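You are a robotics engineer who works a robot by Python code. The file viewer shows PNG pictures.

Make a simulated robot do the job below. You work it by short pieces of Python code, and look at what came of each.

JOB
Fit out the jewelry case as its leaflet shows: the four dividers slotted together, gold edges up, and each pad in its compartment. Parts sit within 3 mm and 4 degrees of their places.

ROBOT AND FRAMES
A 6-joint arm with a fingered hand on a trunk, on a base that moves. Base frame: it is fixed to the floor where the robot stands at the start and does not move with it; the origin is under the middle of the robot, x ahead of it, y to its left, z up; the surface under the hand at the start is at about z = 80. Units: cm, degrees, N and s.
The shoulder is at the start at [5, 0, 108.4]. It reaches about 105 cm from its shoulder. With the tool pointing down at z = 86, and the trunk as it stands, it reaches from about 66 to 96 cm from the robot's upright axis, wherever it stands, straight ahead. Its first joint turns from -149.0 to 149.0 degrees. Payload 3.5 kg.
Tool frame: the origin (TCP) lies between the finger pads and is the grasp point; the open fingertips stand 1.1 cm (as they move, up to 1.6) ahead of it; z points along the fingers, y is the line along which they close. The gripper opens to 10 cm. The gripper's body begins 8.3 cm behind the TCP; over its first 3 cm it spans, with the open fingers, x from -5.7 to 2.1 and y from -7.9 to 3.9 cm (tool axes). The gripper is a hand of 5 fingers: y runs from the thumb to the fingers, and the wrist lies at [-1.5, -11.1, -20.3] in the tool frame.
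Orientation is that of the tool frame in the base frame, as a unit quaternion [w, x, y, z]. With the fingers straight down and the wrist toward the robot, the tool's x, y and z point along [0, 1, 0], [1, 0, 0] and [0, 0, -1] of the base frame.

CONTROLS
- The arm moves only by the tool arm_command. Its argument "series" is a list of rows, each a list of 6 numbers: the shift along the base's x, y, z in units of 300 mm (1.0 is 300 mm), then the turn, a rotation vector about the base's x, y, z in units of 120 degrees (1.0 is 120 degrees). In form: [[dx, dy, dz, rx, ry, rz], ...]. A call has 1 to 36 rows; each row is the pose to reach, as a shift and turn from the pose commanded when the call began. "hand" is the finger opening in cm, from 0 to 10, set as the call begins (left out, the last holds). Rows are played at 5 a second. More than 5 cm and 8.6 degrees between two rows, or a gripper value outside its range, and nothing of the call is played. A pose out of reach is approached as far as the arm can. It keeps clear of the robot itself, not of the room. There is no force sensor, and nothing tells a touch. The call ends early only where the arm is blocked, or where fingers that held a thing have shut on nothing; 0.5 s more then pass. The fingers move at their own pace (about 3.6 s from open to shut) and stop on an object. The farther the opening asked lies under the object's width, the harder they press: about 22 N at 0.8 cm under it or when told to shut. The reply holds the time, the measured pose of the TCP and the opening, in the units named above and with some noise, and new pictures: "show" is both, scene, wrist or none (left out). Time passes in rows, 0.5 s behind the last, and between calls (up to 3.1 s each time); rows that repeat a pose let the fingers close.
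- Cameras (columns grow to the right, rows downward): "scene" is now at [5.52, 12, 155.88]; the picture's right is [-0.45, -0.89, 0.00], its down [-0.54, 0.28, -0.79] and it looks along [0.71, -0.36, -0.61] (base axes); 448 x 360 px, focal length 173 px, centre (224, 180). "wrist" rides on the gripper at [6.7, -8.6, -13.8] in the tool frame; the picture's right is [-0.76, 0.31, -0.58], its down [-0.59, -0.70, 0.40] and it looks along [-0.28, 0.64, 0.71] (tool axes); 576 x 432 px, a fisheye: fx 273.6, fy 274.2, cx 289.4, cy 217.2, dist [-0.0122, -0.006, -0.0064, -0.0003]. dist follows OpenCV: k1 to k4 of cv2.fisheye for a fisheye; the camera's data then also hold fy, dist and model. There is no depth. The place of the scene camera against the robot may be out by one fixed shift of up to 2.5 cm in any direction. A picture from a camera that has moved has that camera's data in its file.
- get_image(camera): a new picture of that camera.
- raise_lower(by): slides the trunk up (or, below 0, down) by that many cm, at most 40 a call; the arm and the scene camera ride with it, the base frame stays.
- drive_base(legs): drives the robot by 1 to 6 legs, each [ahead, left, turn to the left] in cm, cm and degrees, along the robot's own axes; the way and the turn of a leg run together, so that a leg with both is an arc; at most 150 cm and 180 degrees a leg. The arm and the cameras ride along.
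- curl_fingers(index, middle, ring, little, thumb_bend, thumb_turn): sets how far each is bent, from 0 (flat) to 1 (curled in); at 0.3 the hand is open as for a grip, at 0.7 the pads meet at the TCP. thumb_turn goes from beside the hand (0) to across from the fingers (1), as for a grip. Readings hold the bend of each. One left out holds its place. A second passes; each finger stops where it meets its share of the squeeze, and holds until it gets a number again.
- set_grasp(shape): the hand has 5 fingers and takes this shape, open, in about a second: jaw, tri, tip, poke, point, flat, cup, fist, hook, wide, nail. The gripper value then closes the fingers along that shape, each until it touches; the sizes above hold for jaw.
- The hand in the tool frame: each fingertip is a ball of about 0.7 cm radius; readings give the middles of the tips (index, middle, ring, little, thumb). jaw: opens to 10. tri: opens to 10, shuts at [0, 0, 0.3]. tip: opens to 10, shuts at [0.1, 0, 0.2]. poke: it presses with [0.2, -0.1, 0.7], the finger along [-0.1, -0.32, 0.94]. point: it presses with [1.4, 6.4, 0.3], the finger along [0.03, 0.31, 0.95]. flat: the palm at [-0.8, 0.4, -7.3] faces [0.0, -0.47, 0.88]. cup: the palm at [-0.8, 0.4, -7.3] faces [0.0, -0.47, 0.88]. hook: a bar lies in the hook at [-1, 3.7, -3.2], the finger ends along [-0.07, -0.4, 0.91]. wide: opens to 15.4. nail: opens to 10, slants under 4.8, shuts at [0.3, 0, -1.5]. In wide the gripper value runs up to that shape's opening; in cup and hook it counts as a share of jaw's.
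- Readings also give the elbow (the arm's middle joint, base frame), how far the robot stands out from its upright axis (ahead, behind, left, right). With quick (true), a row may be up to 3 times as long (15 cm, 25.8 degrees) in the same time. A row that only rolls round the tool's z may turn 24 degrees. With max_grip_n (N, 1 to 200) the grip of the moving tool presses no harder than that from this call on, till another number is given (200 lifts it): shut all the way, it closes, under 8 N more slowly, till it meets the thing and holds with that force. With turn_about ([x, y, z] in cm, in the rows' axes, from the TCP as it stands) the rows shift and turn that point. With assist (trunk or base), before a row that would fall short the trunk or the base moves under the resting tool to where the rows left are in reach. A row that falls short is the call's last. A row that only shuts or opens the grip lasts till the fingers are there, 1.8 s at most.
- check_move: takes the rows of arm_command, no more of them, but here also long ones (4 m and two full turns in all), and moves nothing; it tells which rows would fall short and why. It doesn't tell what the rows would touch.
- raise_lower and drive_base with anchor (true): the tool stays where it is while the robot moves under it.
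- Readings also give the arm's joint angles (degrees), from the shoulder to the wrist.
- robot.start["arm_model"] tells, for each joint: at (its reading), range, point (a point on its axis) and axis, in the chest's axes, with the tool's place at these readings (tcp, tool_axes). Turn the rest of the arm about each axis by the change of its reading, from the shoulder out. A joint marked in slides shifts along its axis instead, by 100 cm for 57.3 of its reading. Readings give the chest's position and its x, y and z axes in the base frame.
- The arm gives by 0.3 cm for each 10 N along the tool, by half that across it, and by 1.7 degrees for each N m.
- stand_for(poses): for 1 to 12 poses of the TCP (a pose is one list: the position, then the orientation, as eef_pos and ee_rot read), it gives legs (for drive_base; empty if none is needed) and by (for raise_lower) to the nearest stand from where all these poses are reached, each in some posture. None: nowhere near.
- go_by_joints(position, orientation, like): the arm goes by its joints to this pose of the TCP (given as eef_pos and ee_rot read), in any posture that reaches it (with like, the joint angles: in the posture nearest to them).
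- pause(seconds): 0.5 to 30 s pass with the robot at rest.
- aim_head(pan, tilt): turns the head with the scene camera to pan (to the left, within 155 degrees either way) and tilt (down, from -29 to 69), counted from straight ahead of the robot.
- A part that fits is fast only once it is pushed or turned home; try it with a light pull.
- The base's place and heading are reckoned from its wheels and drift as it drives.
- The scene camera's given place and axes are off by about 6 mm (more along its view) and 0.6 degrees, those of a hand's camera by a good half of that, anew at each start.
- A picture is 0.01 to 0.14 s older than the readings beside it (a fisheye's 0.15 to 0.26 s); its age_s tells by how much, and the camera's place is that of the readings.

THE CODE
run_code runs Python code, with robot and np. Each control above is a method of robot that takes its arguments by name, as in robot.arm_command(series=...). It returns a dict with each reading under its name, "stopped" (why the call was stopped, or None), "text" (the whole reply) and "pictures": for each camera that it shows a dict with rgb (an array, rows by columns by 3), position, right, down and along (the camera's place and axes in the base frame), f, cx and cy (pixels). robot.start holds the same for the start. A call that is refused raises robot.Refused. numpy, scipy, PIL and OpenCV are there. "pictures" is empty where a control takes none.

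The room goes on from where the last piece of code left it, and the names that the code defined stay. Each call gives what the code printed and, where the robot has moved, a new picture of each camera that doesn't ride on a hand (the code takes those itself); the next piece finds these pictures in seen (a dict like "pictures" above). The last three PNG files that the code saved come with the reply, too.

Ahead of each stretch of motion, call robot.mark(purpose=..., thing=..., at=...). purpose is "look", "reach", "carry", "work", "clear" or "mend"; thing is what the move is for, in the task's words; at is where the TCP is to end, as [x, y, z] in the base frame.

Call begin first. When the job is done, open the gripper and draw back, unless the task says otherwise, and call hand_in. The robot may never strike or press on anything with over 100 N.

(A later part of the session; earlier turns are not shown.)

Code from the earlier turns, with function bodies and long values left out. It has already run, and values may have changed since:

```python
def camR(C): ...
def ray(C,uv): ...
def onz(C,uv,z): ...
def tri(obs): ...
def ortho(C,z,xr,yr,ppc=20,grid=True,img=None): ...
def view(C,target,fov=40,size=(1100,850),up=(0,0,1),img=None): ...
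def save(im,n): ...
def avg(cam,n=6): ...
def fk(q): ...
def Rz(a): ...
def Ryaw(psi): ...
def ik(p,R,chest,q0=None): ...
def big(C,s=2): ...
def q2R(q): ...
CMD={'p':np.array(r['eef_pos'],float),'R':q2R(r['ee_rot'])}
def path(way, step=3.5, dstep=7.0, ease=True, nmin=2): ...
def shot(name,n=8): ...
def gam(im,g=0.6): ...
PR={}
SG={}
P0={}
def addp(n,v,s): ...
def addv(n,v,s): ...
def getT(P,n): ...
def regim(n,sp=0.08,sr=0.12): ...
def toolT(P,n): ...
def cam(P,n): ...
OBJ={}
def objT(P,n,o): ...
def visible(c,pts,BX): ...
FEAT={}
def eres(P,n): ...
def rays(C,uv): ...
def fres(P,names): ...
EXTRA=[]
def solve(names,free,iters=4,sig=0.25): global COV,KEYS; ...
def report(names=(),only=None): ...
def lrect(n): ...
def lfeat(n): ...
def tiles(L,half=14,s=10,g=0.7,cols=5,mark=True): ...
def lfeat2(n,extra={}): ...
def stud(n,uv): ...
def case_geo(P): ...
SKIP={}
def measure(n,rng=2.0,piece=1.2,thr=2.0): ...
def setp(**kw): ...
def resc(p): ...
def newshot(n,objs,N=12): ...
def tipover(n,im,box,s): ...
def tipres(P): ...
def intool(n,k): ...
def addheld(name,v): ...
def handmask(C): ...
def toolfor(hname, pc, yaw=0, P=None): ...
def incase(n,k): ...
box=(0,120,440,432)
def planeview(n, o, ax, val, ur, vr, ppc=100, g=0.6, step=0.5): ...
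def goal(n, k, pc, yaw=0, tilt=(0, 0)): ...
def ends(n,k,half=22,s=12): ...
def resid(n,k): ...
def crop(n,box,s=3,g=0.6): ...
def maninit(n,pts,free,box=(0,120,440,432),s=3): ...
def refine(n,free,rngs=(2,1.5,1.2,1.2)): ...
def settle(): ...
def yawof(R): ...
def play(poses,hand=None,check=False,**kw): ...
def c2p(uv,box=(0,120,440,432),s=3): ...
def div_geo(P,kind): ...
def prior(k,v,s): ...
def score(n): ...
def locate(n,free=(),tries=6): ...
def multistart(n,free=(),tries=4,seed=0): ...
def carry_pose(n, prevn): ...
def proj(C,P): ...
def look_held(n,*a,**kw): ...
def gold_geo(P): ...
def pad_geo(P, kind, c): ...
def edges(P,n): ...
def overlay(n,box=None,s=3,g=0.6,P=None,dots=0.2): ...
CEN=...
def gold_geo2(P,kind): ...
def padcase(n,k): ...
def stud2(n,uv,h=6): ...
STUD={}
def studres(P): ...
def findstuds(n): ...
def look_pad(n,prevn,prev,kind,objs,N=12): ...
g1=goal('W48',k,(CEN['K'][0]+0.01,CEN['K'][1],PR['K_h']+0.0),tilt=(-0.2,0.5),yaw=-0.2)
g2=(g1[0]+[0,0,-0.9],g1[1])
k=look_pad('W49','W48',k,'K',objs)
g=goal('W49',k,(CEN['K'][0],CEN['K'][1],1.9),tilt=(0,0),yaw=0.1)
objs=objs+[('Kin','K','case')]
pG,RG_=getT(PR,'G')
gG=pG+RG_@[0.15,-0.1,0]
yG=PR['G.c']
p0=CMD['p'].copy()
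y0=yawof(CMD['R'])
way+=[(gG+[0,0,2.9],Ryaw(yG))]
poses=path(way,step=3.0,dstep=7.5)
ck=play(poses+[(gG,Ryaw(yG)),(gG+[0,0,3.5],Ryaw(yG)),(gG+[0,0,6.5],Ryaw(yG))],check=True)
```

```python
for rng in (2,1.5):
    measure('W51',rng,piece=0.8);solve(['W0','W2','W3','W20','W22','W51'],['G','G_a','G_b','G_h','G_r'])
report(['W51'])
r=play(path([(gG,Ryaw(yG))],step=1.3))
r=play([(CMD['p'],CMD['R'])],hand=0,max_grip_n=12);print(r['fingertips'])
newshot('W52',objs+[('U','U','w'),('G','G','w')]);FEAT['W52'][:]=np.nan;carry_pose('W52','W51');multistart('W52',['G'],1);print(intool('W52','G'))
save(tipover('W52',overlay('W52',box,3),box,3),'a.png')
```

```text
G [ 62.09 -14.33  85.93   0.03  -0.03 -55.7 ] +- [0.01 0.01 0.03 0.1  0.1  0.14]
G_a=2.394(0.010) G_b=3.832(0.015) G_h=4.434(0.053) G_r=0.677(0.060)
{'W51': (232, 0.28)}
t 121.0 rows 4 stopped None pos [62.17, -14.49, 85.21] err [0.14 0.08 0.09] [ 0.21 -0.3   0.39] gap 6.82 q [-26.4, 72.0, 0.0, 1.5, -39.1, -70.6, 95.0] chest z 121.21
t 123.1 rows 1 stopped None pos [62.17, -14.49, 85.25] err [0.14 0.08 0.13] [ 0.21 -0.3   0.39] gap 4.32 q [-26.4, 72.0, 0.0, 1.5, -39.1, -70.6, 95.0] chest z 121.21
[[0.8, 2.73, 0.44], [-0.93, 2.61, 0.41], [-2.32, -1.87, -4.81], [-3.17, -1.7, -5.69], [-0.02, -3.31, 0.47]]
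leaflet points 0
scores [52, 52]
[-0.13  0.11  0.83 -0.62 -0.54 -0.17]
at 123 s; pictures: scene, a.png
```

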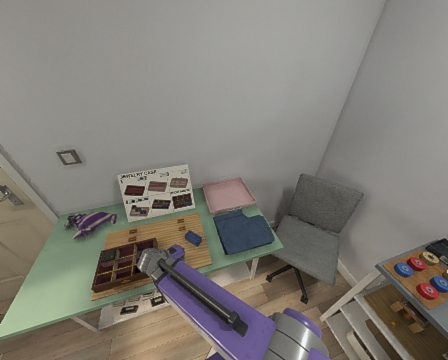

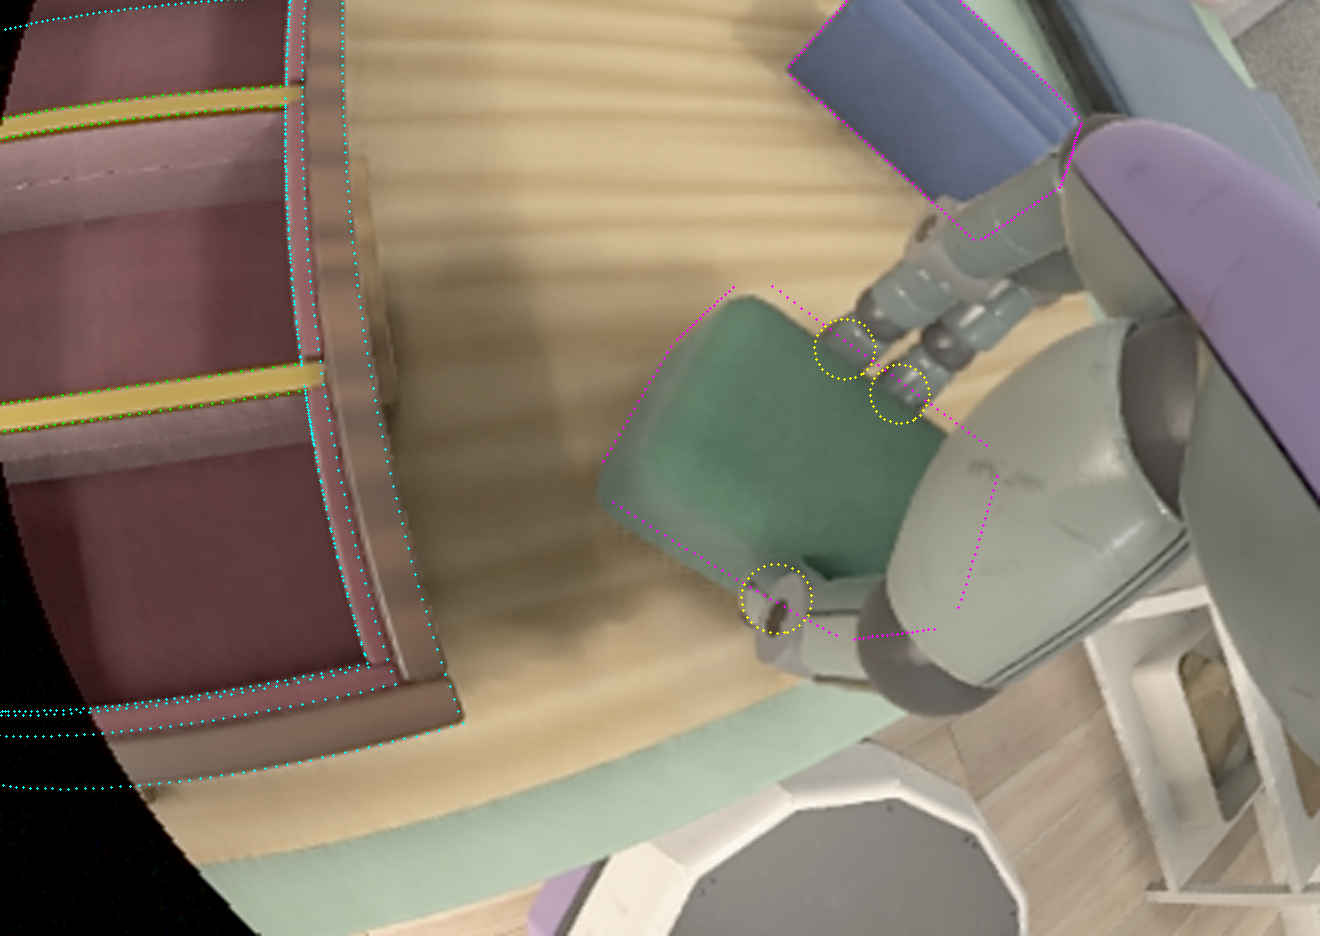

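```python
addv('hG52',[-0.38,0.08,0.68,0,0,0],[.1,.1,.06,.5,.5,2]);OBJ['W52']=objs+[('U','U','w'),('hG52','G','tool')]
for rng in (5,3,2,1.5): measure('W52',rng,piece=0.7);solve(['W52'],['hG52'])
report();resid('W52','hG52');print(objT(PR,'W52',OBJ['W52'][-1])[0])
v=[PR['hG52.'+c] for c in 'xyzabc']
pT,RT=toolfor('hG52',(*CEN['G'],PR['G_h']+0.3));pT+=[-0.04,-0.15,0];print(pT)
p0=CMD['p'].copy();R_=CMD['R'];tot=PR['case.c']-PR['hG52.c']-yawof(R_)
way=[(p0+[0,0,2.5],R_),(p0+[0.5,0.8,6.0],R_)]
for f,ff in ((0.3,0.3),(0.85,0.85)):
    p=p0+(pT-p0)*ff;p[2]=91.8 if ff<0.5 else 91.3;way.append((p,Rz(tot*f)@R_))
way.append((pT,Rz(tot)@R_))
poses=path(way,step=1.6,dstep=5)
ck=play(poses,check=True);print(ck['text'])
if ck['text'].startswith('every row'):
    robot.mark(purpose='carry',thing='green pad',at=[float(pT[0]),float(pT[1]),87.0])
    r=play(poses);print(r['fingertips']);settle()
    addv('hG53',v,[.1,.08,.05,1.2,1.5,2]);newshot('W53',objs+[('hG53','G','tool')],16);FEAT['W53'][:]=np.nan;regim('W53',0.15,0.2);SKIP['W53']=('Kin',)
    locate('W53',['hG53'],tries=2);resid('W53','hG53');padcase('W53','hG53')
    save(overlay('W53',box,3),'a.png');save(crop('W53',(170,160,400,370),5),'b.png')
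```

```text
hG52 [-0.4   0.05  0.68  0.13  0.04 -0.18] +- [0.03 0.02 0.04 0.37 0.45 0.4 ]

{}
(122, 'pad0b') [0.07, -0.09, 0.09, 0.09, 0.13]
(123, 'off') [-0.28, -1.06, -1.02, -0.23]
(124, 'pad1b') [-0.17, 0.09, 0.01, 0.04]
(125, 'off') [0.16, 0.3]
(127, 'pad1t') [-0.04]
(129, 'off') [0.0]
(131, 'pad2v') [-0.2, -0.12, 0.04, -0.09]
[ 61.89 -14.15  85.78]
[72.29  7.84 90.05]
every row is in reach
fingertips at the last pose, as now bent (base frame): [[75.0, 8.3, 89.7], [74.8, 6.6, 89.7], [70.0, 5.9, 94.9], [70.1, 5.0, 95.8], [69.0, 8.4, 89.8]]
t 127.8 rows 21 stopped None pos [72.32, 8.05, 90.16] err [0.03 0.21 0.11] [ 0.31 -0.19 -0.26] gap 4.32 q [-35.8, 80.0, 0.0, 8.0, -30.7, -55.7, 57.1] chest z 121.21
[[0.8, 2.73, 0.44], [-0.93, 2.61, 0.41], [-2.3, -1.98, -5.49], [-3.17, -1.75, -6.24], [-0.02, -3.31, 0.47]]
t 128.3 err [0.02 0.25 0.09] [ 0.31 -0.19 -0.26] 4.32
leaflet points 52
scores [96, 96, 96]
hG53 [-0.38  0.01  0.7   0.76  0.92  0.65] +- [0.05 0.03 0.04 0.5  0.85 0.46]
W53 [ 0.08 -0.05  0.05 -0.13 -0.08 -0.04] +- [0.   0.01 0.01 0.04 0.05 0.02]

{'W53': (308, 0.2)}
tool vs cmd [-0.05  0.18 -0.06] [ 0.1  -0.18 -0.22] tips [ 0.8   2.73  0.44 -0.93  2.61  0.41 -0.02 -3.31  0.47]
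(110, 'pad0b') [-0.05, -0.04, 0.14, 0.09]
(111, 'off') [-0.53, -1.08, -0.14, -0.61]
(112, 'pad1b') [-0.04, -0.02, 0.11]
(113, 'off') [-0.68, -0.19]
(115, 'pad1t') [-0.11]
(117, 'off') [0.04, -0.58]
(119, 'pad2v') [-0.07, -0.2, 0.04]
hG53 top [-0.61  1.55  4.7 ] [0.98 0.8  0.61] bottom [-0.67  1.63  0.26] off [-0.14  0.05]
at 128 s; pictures: scene, a.png, b.png
```

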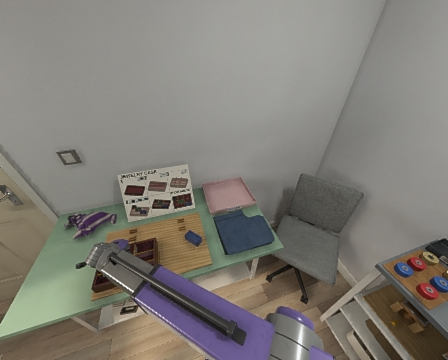

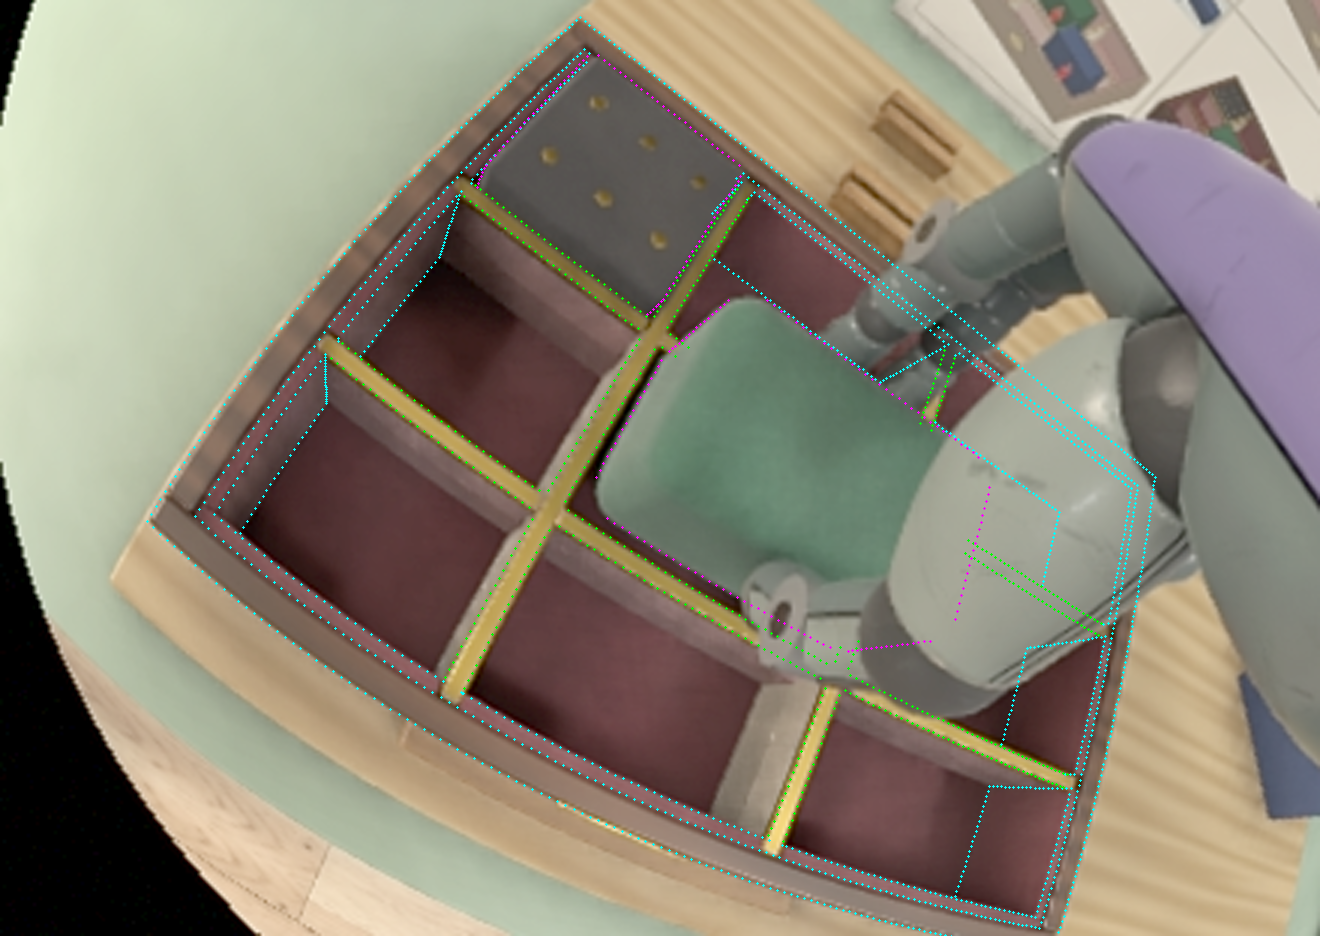

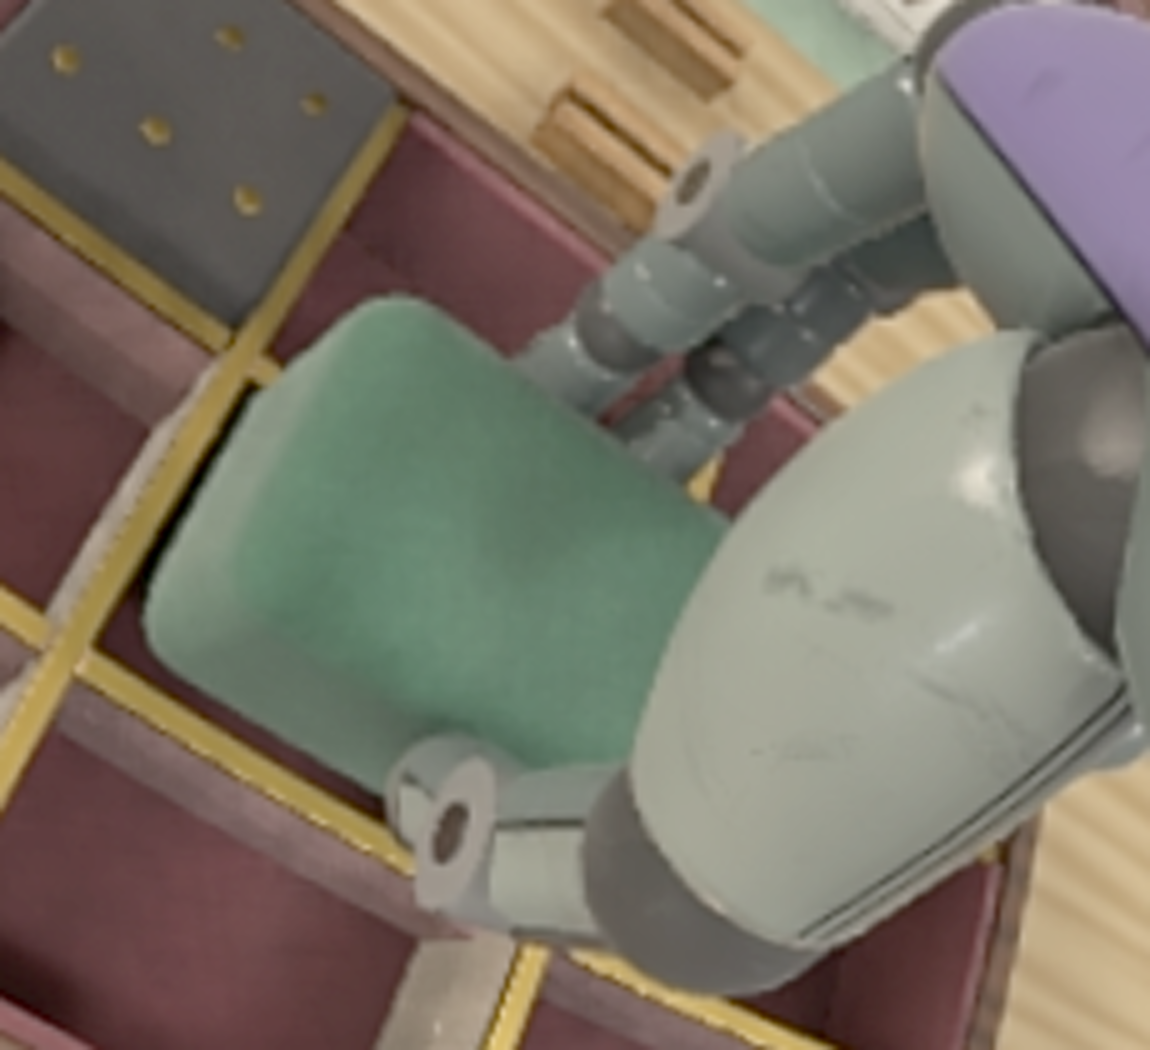

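```python
_lp=look_pad
def look_pad(n,*a,**kw):
    SKIP[n]=('Kin','Gin');return _lp(n,*a,**kw)
g1=goal('W53','hG53',(CEN['G'][0]+0.02,CEN['G'][1]-0.02,PR['G_h']+0.0),tilt=(0.4,0.4),yaw=0.1)
g2=(g1[0]+[0,0,-1.0],g1[1]);print(g1[0]-CMD['p'])
r=play([g1,(g1[0]*0.75+g2[0]*0.25,g1[1]),(g1[0]*0.4+g2[0]*0.6,g1[1]),g2]);settle()
k=look_pad('W54','W53','hG53','G',objs)
save(crop('W54',(170,160,400,370),5),'b.png');save(overlay('W54',(170,160,400,370),5),'a.png')
```

```text
[ 0.1  -0.02 -0.26]
t 129.4 rows 4 stopped None pos [72.39, 7.87, 88.92] err [-0.    0.05  0.13] [0.29 0.   0.32] gap 4.32 q [-35.9, 78.9, 0.0, 8.3, -31.8, -55.2, 57.9] chest z 121.2
t 129.9 err [-0.    0.05  0.14] [0.29 0.   0.32] 4.32
leaflet points 52
scores [100, 100, 100]
hG54 [-0.47  0.09  0.71  0.37  2.39  0.52] +- [0.05 0.03 0.04 0.54 0.98 0.54]
W54 [ 0.   -0.03  0.1  -0.26 -0.05 -0.04] +- [0.   0.   0.01 0.04 0.05 0.02]

{'W54': (300, 0.21)}
tool vs cmd [-0.01  0.18  0.05] [0.   0.06 0.27] tips [ 0.8   2.73  0.44 -0.93  2.61  0.41  0.16 -3.3   0.26]
hG54 top [-0.56  1.65  3.55] [-0.12  2.1   0.44] bottom [-0.72  1.64 -0.88] off [-0.19  0.06]
at 130 s; pictures: scene, b.png, a.png
```

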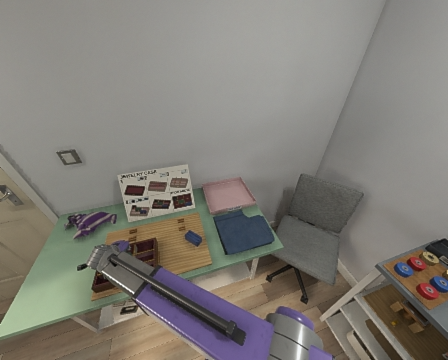

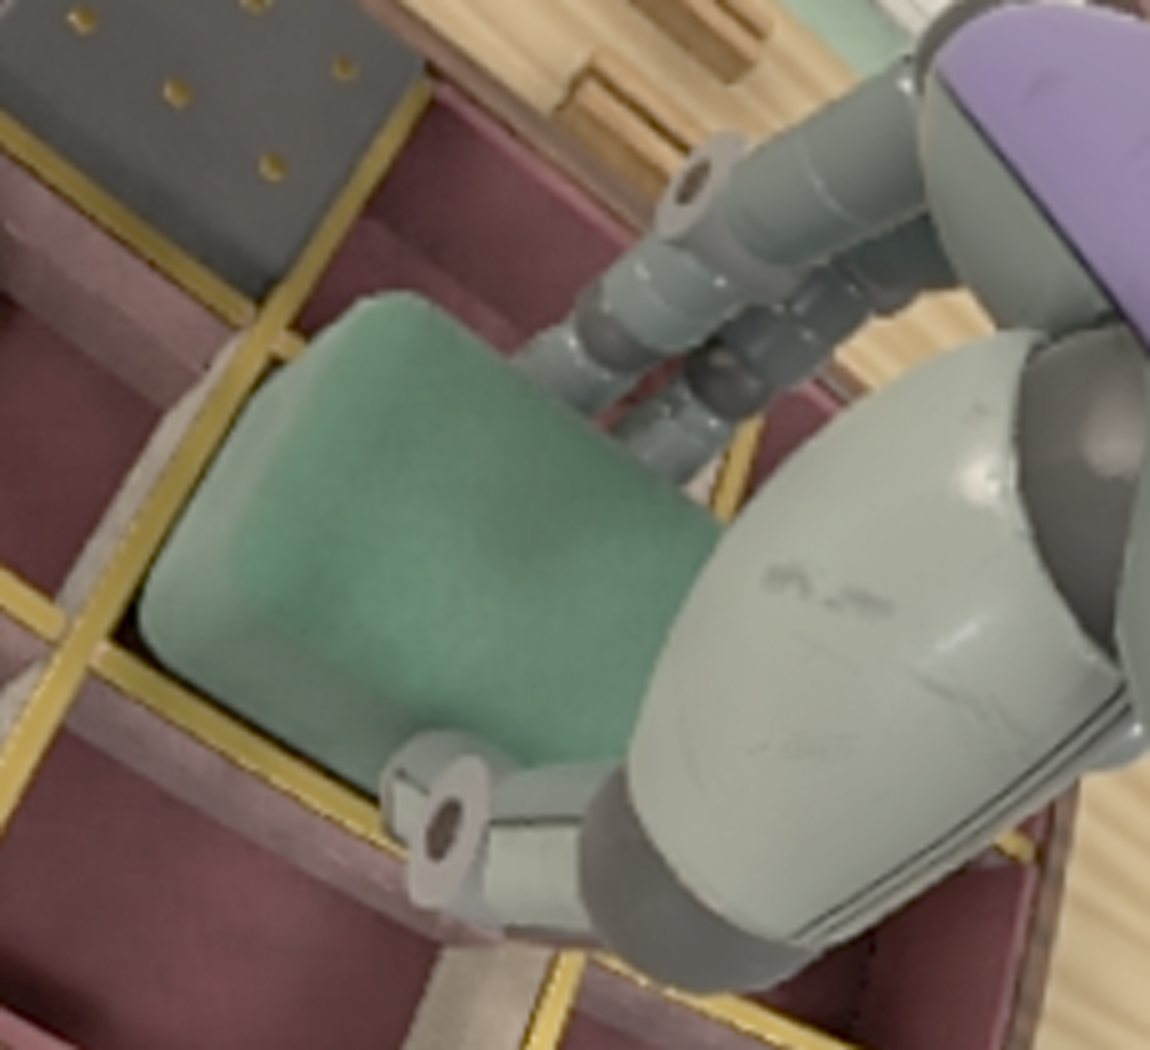

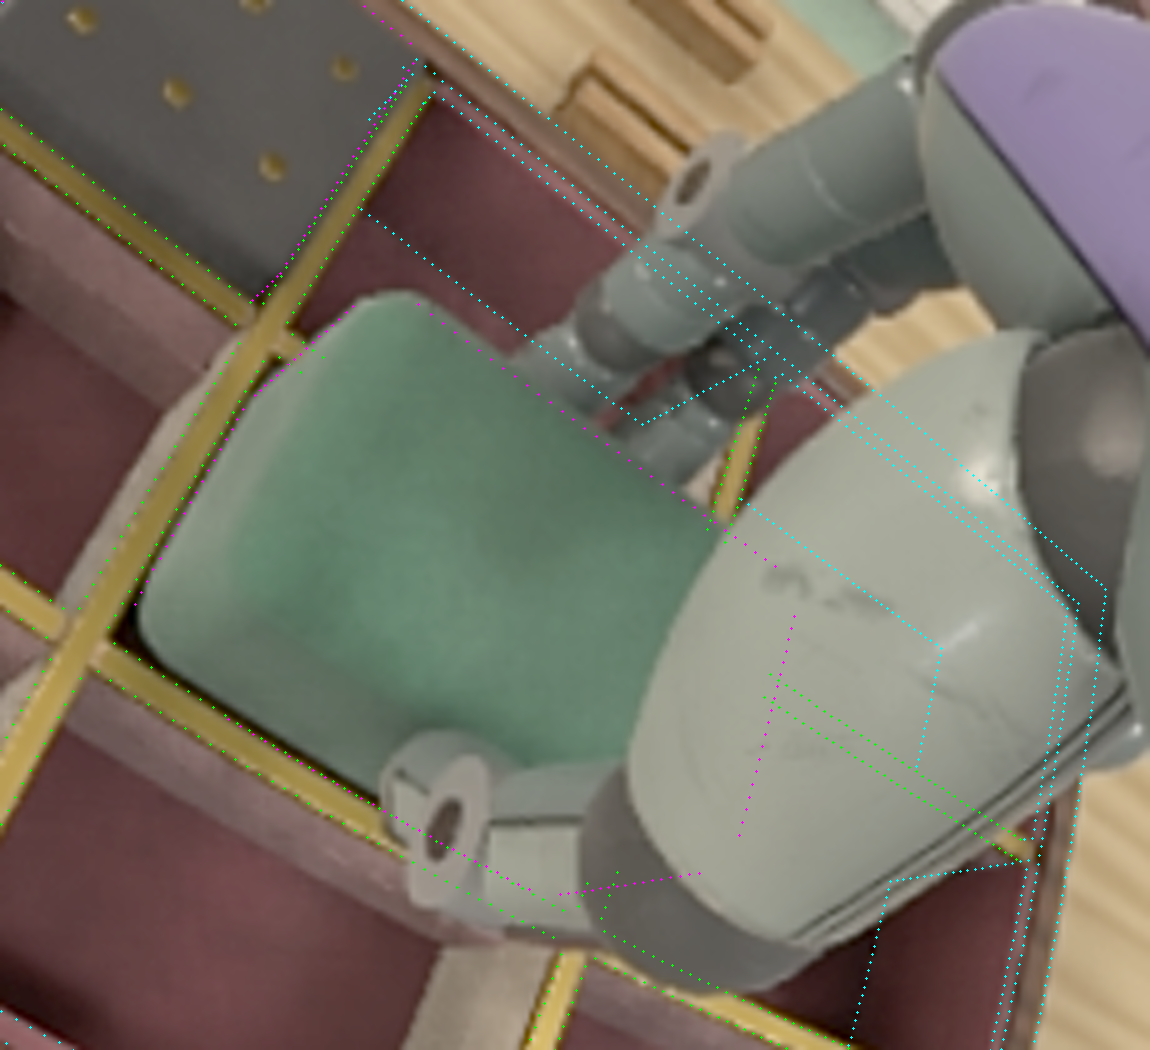

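```python
r=play(path([(CMD['p']+[0.02,-0.05,-1.85],CMD['R'])],nmin=4))
newshot('W55',objs,4)
robot.mark(purpose='clear',thing='green pad',at=[float(x) for x in CMD['p']+[0,0,2.5]])
r=play([(CMD['p'],CMD['R'])],hand=6.3)
addv('Gin',[*CEN['G'],PR['G_h']-PR['dep'],0,0,0],[.15,.15,.4,1.5,1.5,2])
newshot('W56',objs+[('Gin','G','case')]);FEAT['W56'][:]=np.nan;carry_pose('W56','W54');multistart('W56',['Kin','Gin'],1)
save(overlay('W56',box,3),'b.png')
```

```text
t 131.2 rows 4 stopped None pos [72.27, 7.82, 87.04] err [-0.14  0.05  0.1 ] [0.29 0.01 0.41] gap 4.32 q [-35.9, 77.2, 0.0, 8.4, -32.4, -53.7, 59.0] chest z 121.18
leaflet points 52
t 132.9 rows 1 stopped None pos [72.29, 7.77, 87.0] err [-0.12  0.    0.06] [ 0.11 -0.14  0.41] gap 6.31 q [-35.9, 77.2, 0.0, 8.5, -32.4, -53.7, 59.0] chest z 121.18
leaflet points 52
scores [95, 95]
at 133 s; pictures: scene, b.png
```

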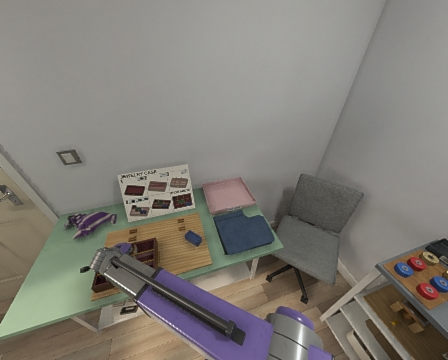

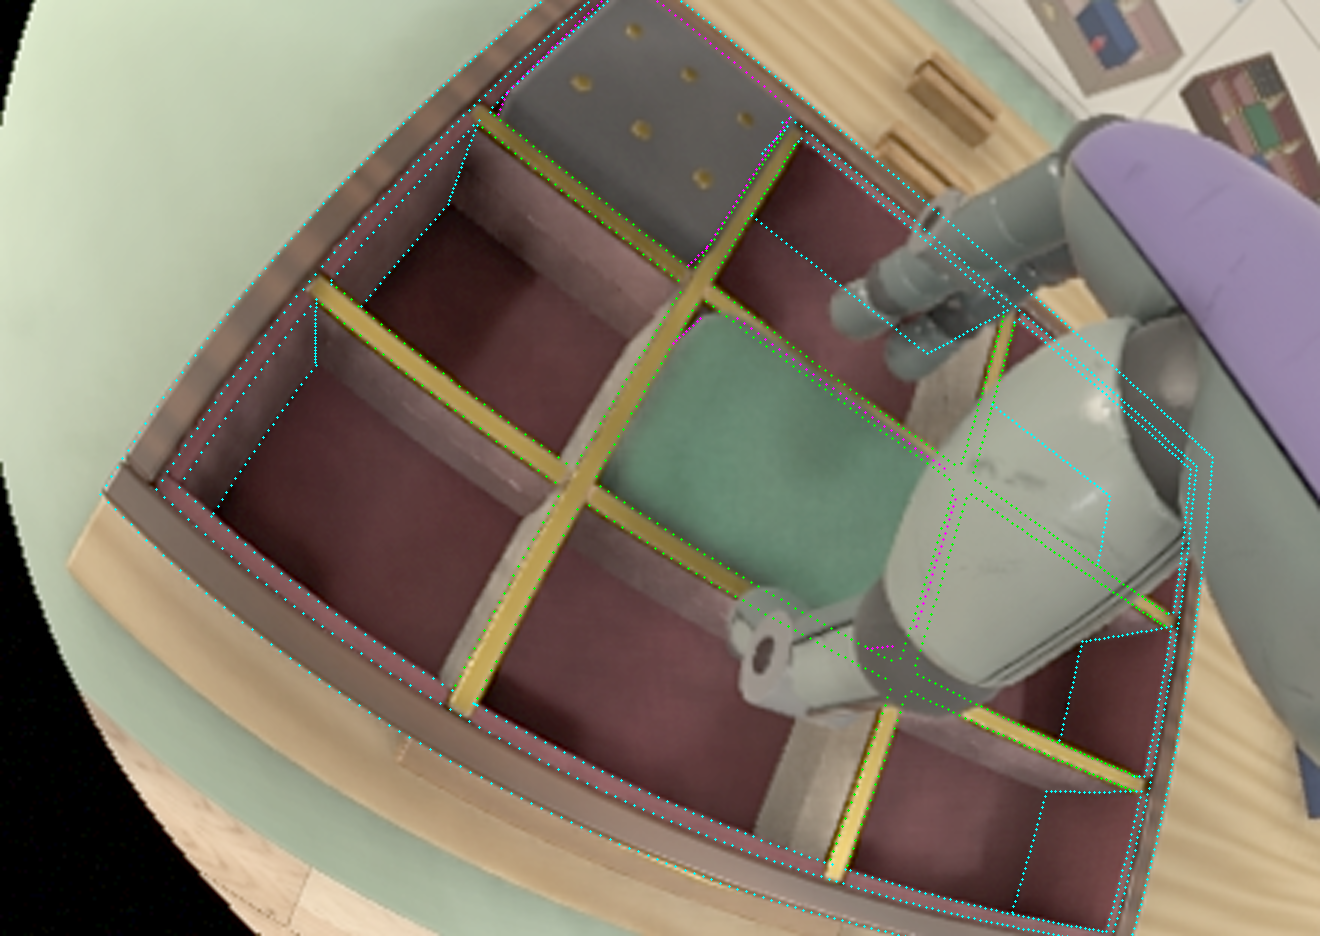

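```python
objs=objs+[('Gin','G','case')]
pU,RU=getT(PR,'U');gU=pU+RU@[0.15,-0.15,0];gU[2]=85.72-0.7;print(gU);yU=PR['U.c']-0.2
robot.mark(purpose='reach',thing='blue pad',at=[float(x) for x in gU])
p0=CMD['p'].copy();y0=yawof(CMD['R'])
way=[(p0+[0,-0.7,2.2],CMD['R'])]
for f in (0.2,0.5,0.85):
    p=p0+(gU-p0)*f;p[2]=90.3 if f<0.8 else 89.5;way.append((p,Ryaw(y0+(yU-y0)*f)))
way+=[(gU+[0,0,3.0],Ryaw(yU))]
poses=path(way,step=3.0,dstep=7.5)
ck=play(poses,check=True);print(ck['text'])
if ck['text'].startswith('every row'):
    r=play(poses);settle()
    newshot('W57',objs+[('U','U','w')]);regim('W57',0.1,0.15);solve(['W1','W2','W3','W23','W57'],['W57']);report();save(tipover('W57',overlay('W57',box,3),box,3),'a.png');print(intool('W57','U'))
```

```text
[ 71.2  -26.51  85.02]
every row is in reach
fingertips at the last pose, as now bent (base frame): [[73.9, -29.3, 87.7], [72.3, -30.2, 87.7], [68.2, -26.2, 92.1], [67.5, -26.8, 93.0], [69.2, -23.1, 87.8]]
t 136.2 rows 14 stopped None pos [71.28, -26.47, 88.01] err [ 0.08  0.04 -0.01] [ 0.23 -0.41  0.27] gap 6.32 q [-10.6, 76.5, 0.0, 4.1, -37.8, -66.5, 82.2] chest z 121.2
t 136.7 err [ 0.07  0.   -0.02] [ 0.23 -0.41  0.27] 6.32
leaflet points 2
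W57 [-0.02 -0.06 -0.02 -0.01  0.02 -0.06] +- [0.09 0.06 0.08 0.15 0.13 0.12]

{}
[-0.12  0.06 -2.5  -0.6   0.11 -0.03]
at 137 s; pictures: scene, a.png
```

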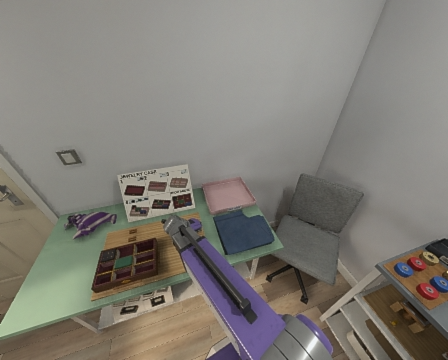

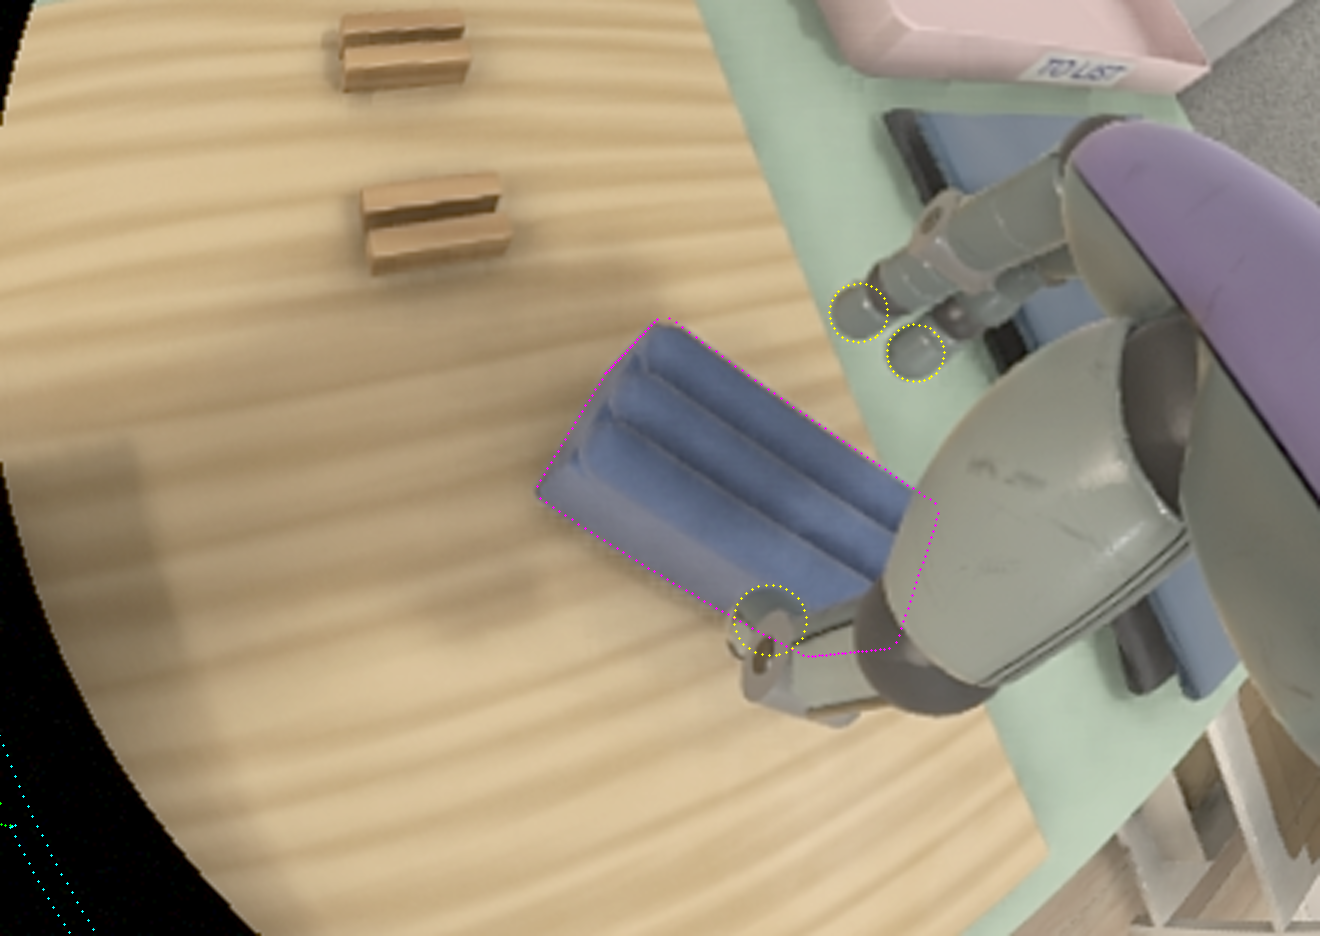

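```python
r=play(path([(gU,Ryaw(yU))],step=1.3))
r=play([(CMD['p'],CMD['R'])],hand=0,max_grip_n=12);print(r['fingertips'])
EXTRA.append(lambda P:np.array([(P['U.z']-P['U_h']-81.3)/0.02]))
setp(U_a=2.1,U_b=4.46);SG['U_a']=SG['U_b']=0.015
NS=['W0','W1','W2','W3','W23','W57']
for rng in (2,1.5):
    for n in NS: measure(n,rng)
    solve(NS,['U','W57','U_a','U_b','U_h','U_r'])
report(['W57']);EXTRA.pop()
newshot('W58',objs+[('U','U','w')]);FEAT['W58'][:]=np.nan;carry_pose('W58','W57');v=intool('W58','U');print(v)
v[0]-=0.2;addv('hU58',v,[.15,.1,.06,.5,.5,2]);OBJ['W58']=[('hU58','U','tool')]
for rng in (5,3,2,1.5): measure('W58',rng,piece=0.7);solve(['W58'],['hU58'])
report();resid('W58','hU58')
save(tipover('W58',overlay('W58',box,3),box,3),'a.png')
```

```text
t 138.0 rows 4 stopped None pos [71.28, -26.53, 85.01] err [ 0.08 -0.02 -0.01] [ 0.23 -0.41  0.27] gap 6.32 q [-10.7, 73.5, 0.0, 4.5, -38.7, -64.2, 84.3] chest z 121.2
t 139.9 rows 1 stopped None pos [71.27, -26.53, 85.01] err [ 0.07 -0.02 -0.01] [ 0.23 -0.41  0.27] gap 3.64 q [-10.7, 73.5, 0.0, 4.5, -38.7, -64.2, 84.3] chest z 121.2
[[0.82, 2.31, 0.48], [-0.92, 2.29, 0.41], [-2.34, -1.81, -4.56], [-3.07, -1.71, -5.48], [0.01, -2.94, 0.36]]
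U [ 71.25 -26.42  85.47   2.07   4.34 -58.29] +- [0.01 0.01 0.03 0.09 0.1  0.16]
W57 [-0.05 -0.03  0.06  0.04  0.09 -0.1 ] +- [0.02 0.03 0.04 0.14 0.09 0.07]
U_a=2.086(0.012) U_b=4.453(0.009) U_h=4.165(0.037) U_r=0.075(0.039)
{'W57': (16, 0.11)}
leaflet points 1
[0.02 0.05 0.43 1.52 4.34 0.9 ]
hU58 [-0.14  0.09  0.45  0.92  4.36 -0.3 ] +- [0.03 0.02 0.04 0.31 0.44 0.28]

{}
(2, 'pad0b') [0.23, -0.01, 0.08, -0.24, -0.35, -0.51]
(3, 'off') [0.35, 0.54, -1.04]
(4, 'pad1b') [-0.06, 0.01, 0.05, 0.09, -0.01, 0.02, -0.03]
(5, 'off') [1.43]
(7, 'pad1t') [-0.15, -0.1, 0.29]
(9, 'off') [1.34, 0.67, 0.41, 0.21, 0.86, 0.28]
(11, 'pad2v') [-0.08, 0.08, 0.25, 0.01, 0.03, 0.18]
at 140 s; pictures: scene, a.png
```

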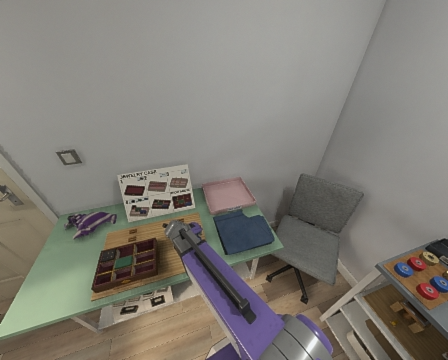

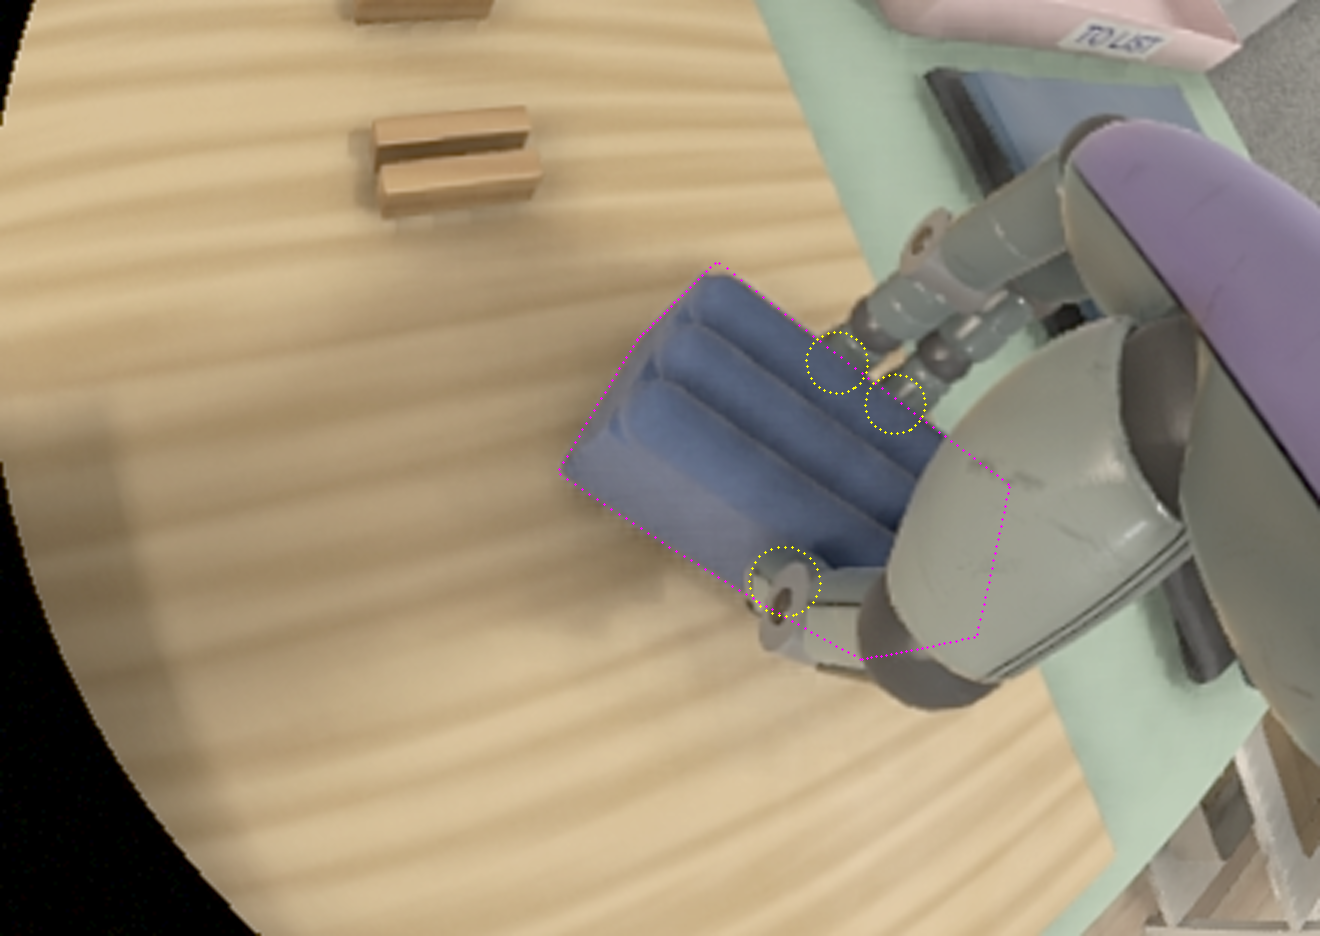

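```python
for kk in ('U.a','U.b'): PR[kk]=P0[kk]=0.
PR['U_a']=P0['U_a']=2.1;PR['U_b']=P0['U_b']=4.46;PR['U_r']=P0['U_r']=0.2;SG['U_r']=0.03
EXTRA.append(lambda P:np.array([(P['U.z']-P['U_h']-81.3)/0.02]))
for rng in (3,2,1.5):
    for n in NS: measure(n,rng)
    solve(NS,['U','W57','U_a','U_b','U_h','U_r'])
report(['W57']);EXTRA.pop()
OBJ['W58']=[('U','U','w')];carry_pose('W58','W57');v=intool('W58','U');print(v)
v[0]-=0.2;addv('hU58',v,[.15,.1,.06,.5,.5,2]);OBJ['W58']=[('hU58','U','tool')]
for rng in (5,3,2,1.5): measure('W58',rng,piece=0.7);solve(['W58'],['hU58'])
report();resid('W58','hU58')
v=[PR['hU58.'+c] for c in 'xyzabc']
assert abs(v[3])<1.5 and abs(v[4])<1.5 and abs(v[5])<3
pT,RT=toolfor('hU58',(*CEN['U'],PR['U_h']+0.45));pT+=[0.02,-0.15,0];print(pT)
p0=CMD['p'].copy();R_=CMD['R'];tot=PR['case.c']-PR['hU58.c']-yawof(R_)
way=[(p0+[0,0,2.5],R_),(p0+[-0.2,0.9,6.0],R_)]
for f,ff in ((0.3,0.3),(0.9,0.85)):
    p=p0+(pT-p0)*ff;p[2]=91.8 if ff<0.5 else 91.5;way.append((p,Rz(tot*f)@R_))
way.append((pT,Rz(tot)@R_))
poses=path(way,step=1.6,dstep=5)
ck=play(poses,check=True);print(ck['text'])
if ck['text'].startswith('every row'):
    robot.mark(purpose='carry',thing='blue pad',at=[float(pT[0]),float(pT[1]),87.3])
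    r=play(poses);print(r['fingertips']);settle()
    addv('hU59',v,[.1,.08,.05,1.2,1.5,2]);newshot('W59',objs+[('hU59','U','tool')],16);FEAT['W59'][:]=np.nan;regim('W59',0.15,0.2);SKIP['W59']=('Kin','Gin')
    locate('W59',['hU59'],tries=2);resid('W59','hU59');padcase('W59','hU59')
    save(overlay('W59',box,3),'a.png');save(crop('W59',(170,160,400,370),5),'b.png')
```

```text
U [ 71.25 -26.3   85.45   0.     0.05 -59.15] +- [0.01 0.01 0.02 0.09 0.1  0.14]
W57 [-0.02 -0.13 -0.09 -0.09 -0.1   0.06] +- [0.01 0.03 0.04 0.14 0.09 0.07]
U_a=2.141(0.008) U_b=4.490(0.008) U_h=4.198(0.029) U_r=0.127(0.024)
{'W57': (22, 0.15)}
[-0.18  0.14  0.54 -0.64  0.25 -0.07]
hU58 [-0.36  0.13  0.58 -0.22  0.33 -0.82] +- [0.04 0.02 0.04 0.3  0.43 0.27]

{}
(2, 'pad0b') [0.02, 0.04, 0.14, -0.02, -0.02, -0.01]
(3, 'off') [-0.93, 0.82, -0.59, 1.08, 1.5]
(4, 'pad1b') [-0.12, -0.02, 0.14, 0.02, 0.05, 0.02]
(5, 'off') [0.71, 0.48, 0.72, 0.16]
(7, 'pad1t') [-0.14, -0.15, 0.16]
(9, 'off') [0.91, 0.05, -0.11, -0.37, -0.33, -0.26]
(11, 'pad2v') [0.01, 0.06, 0.19, -0.17, -0.2, -0.1]
[65.71 -0.25 90.08]
every row is in reach
fingertips at the last pose, as now bent (base frame): [[68.1, 0.3, 89.7], [67.8, -1.4, 89.7], [63.5, -2.2, 94.7], [63.5, -3.0, 95.6], [62.7, 0.2, 89.8]]
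t 144.8 rows 22 stopped None pos [65.66, -0.25, 89.98] err [-0.05  0.   -0.1 ] [ 0.31 -0.19 -0.09] gap 3.61 q [-32.5, 78.1, 0.0, 2.3, -29.6, -52.0, 54.1] chest z 121.28
[[0.82, 2.31, 0.48], [-0.92, 2.29, 0.41], [-2.37, -2.05, -5.58], [-3.19, -1.7, -6.25], [0.01, -2.94, 0.36]]
t 145.3 err [-0.05  0.02 -0.11] [ 0.47 -0.2  -0.09] 3.61
leaflet points 61
scores [113, 113, 113]
hU59 [-0.4   0.14  0.58  0.06  0.85 -0.61] +- [0.05 0.02 0.04 0.36 0.67 0.32]
W59 [-0.01  0.14  0.17 -0.15  0.01 -0.24] +- [0.01 0.01 0.02 0.04 0.05 0.03]

{'W59': (310, 0.19)}
tool vs cmd [-0.09  0.15  0.08] [ 0.22 -0.08 -0.33] tips [ 0.82  2.31  0.48 -0.92  2.29  0.41  0.01 -2.94  0.36]
(122, 'pad0b') [0.05, 0.04, -0.07, -0.1]
(123, 'off') [0.79, 0.63, 0.58]
(124, 'pad1b') [0.03, -0.01, -0.01, -0.0, 0.05]
(125, 'off') [0.31, 0.88, 0.49]
(127, 'pad1t') [-0.23, 0.17]
(129, 'off') [-1.01]
(131, 'pad2v') [0.08, 0.07, 0.03, -0.08]
hU59 top [-5.84 -7.4   4.74] [ 0.38  0.86 -0.11] bottom [-5.91 -7.37  0.54] off [-0.16  0.04]
at 145 s; pictures: scene, a.png, b.png
```

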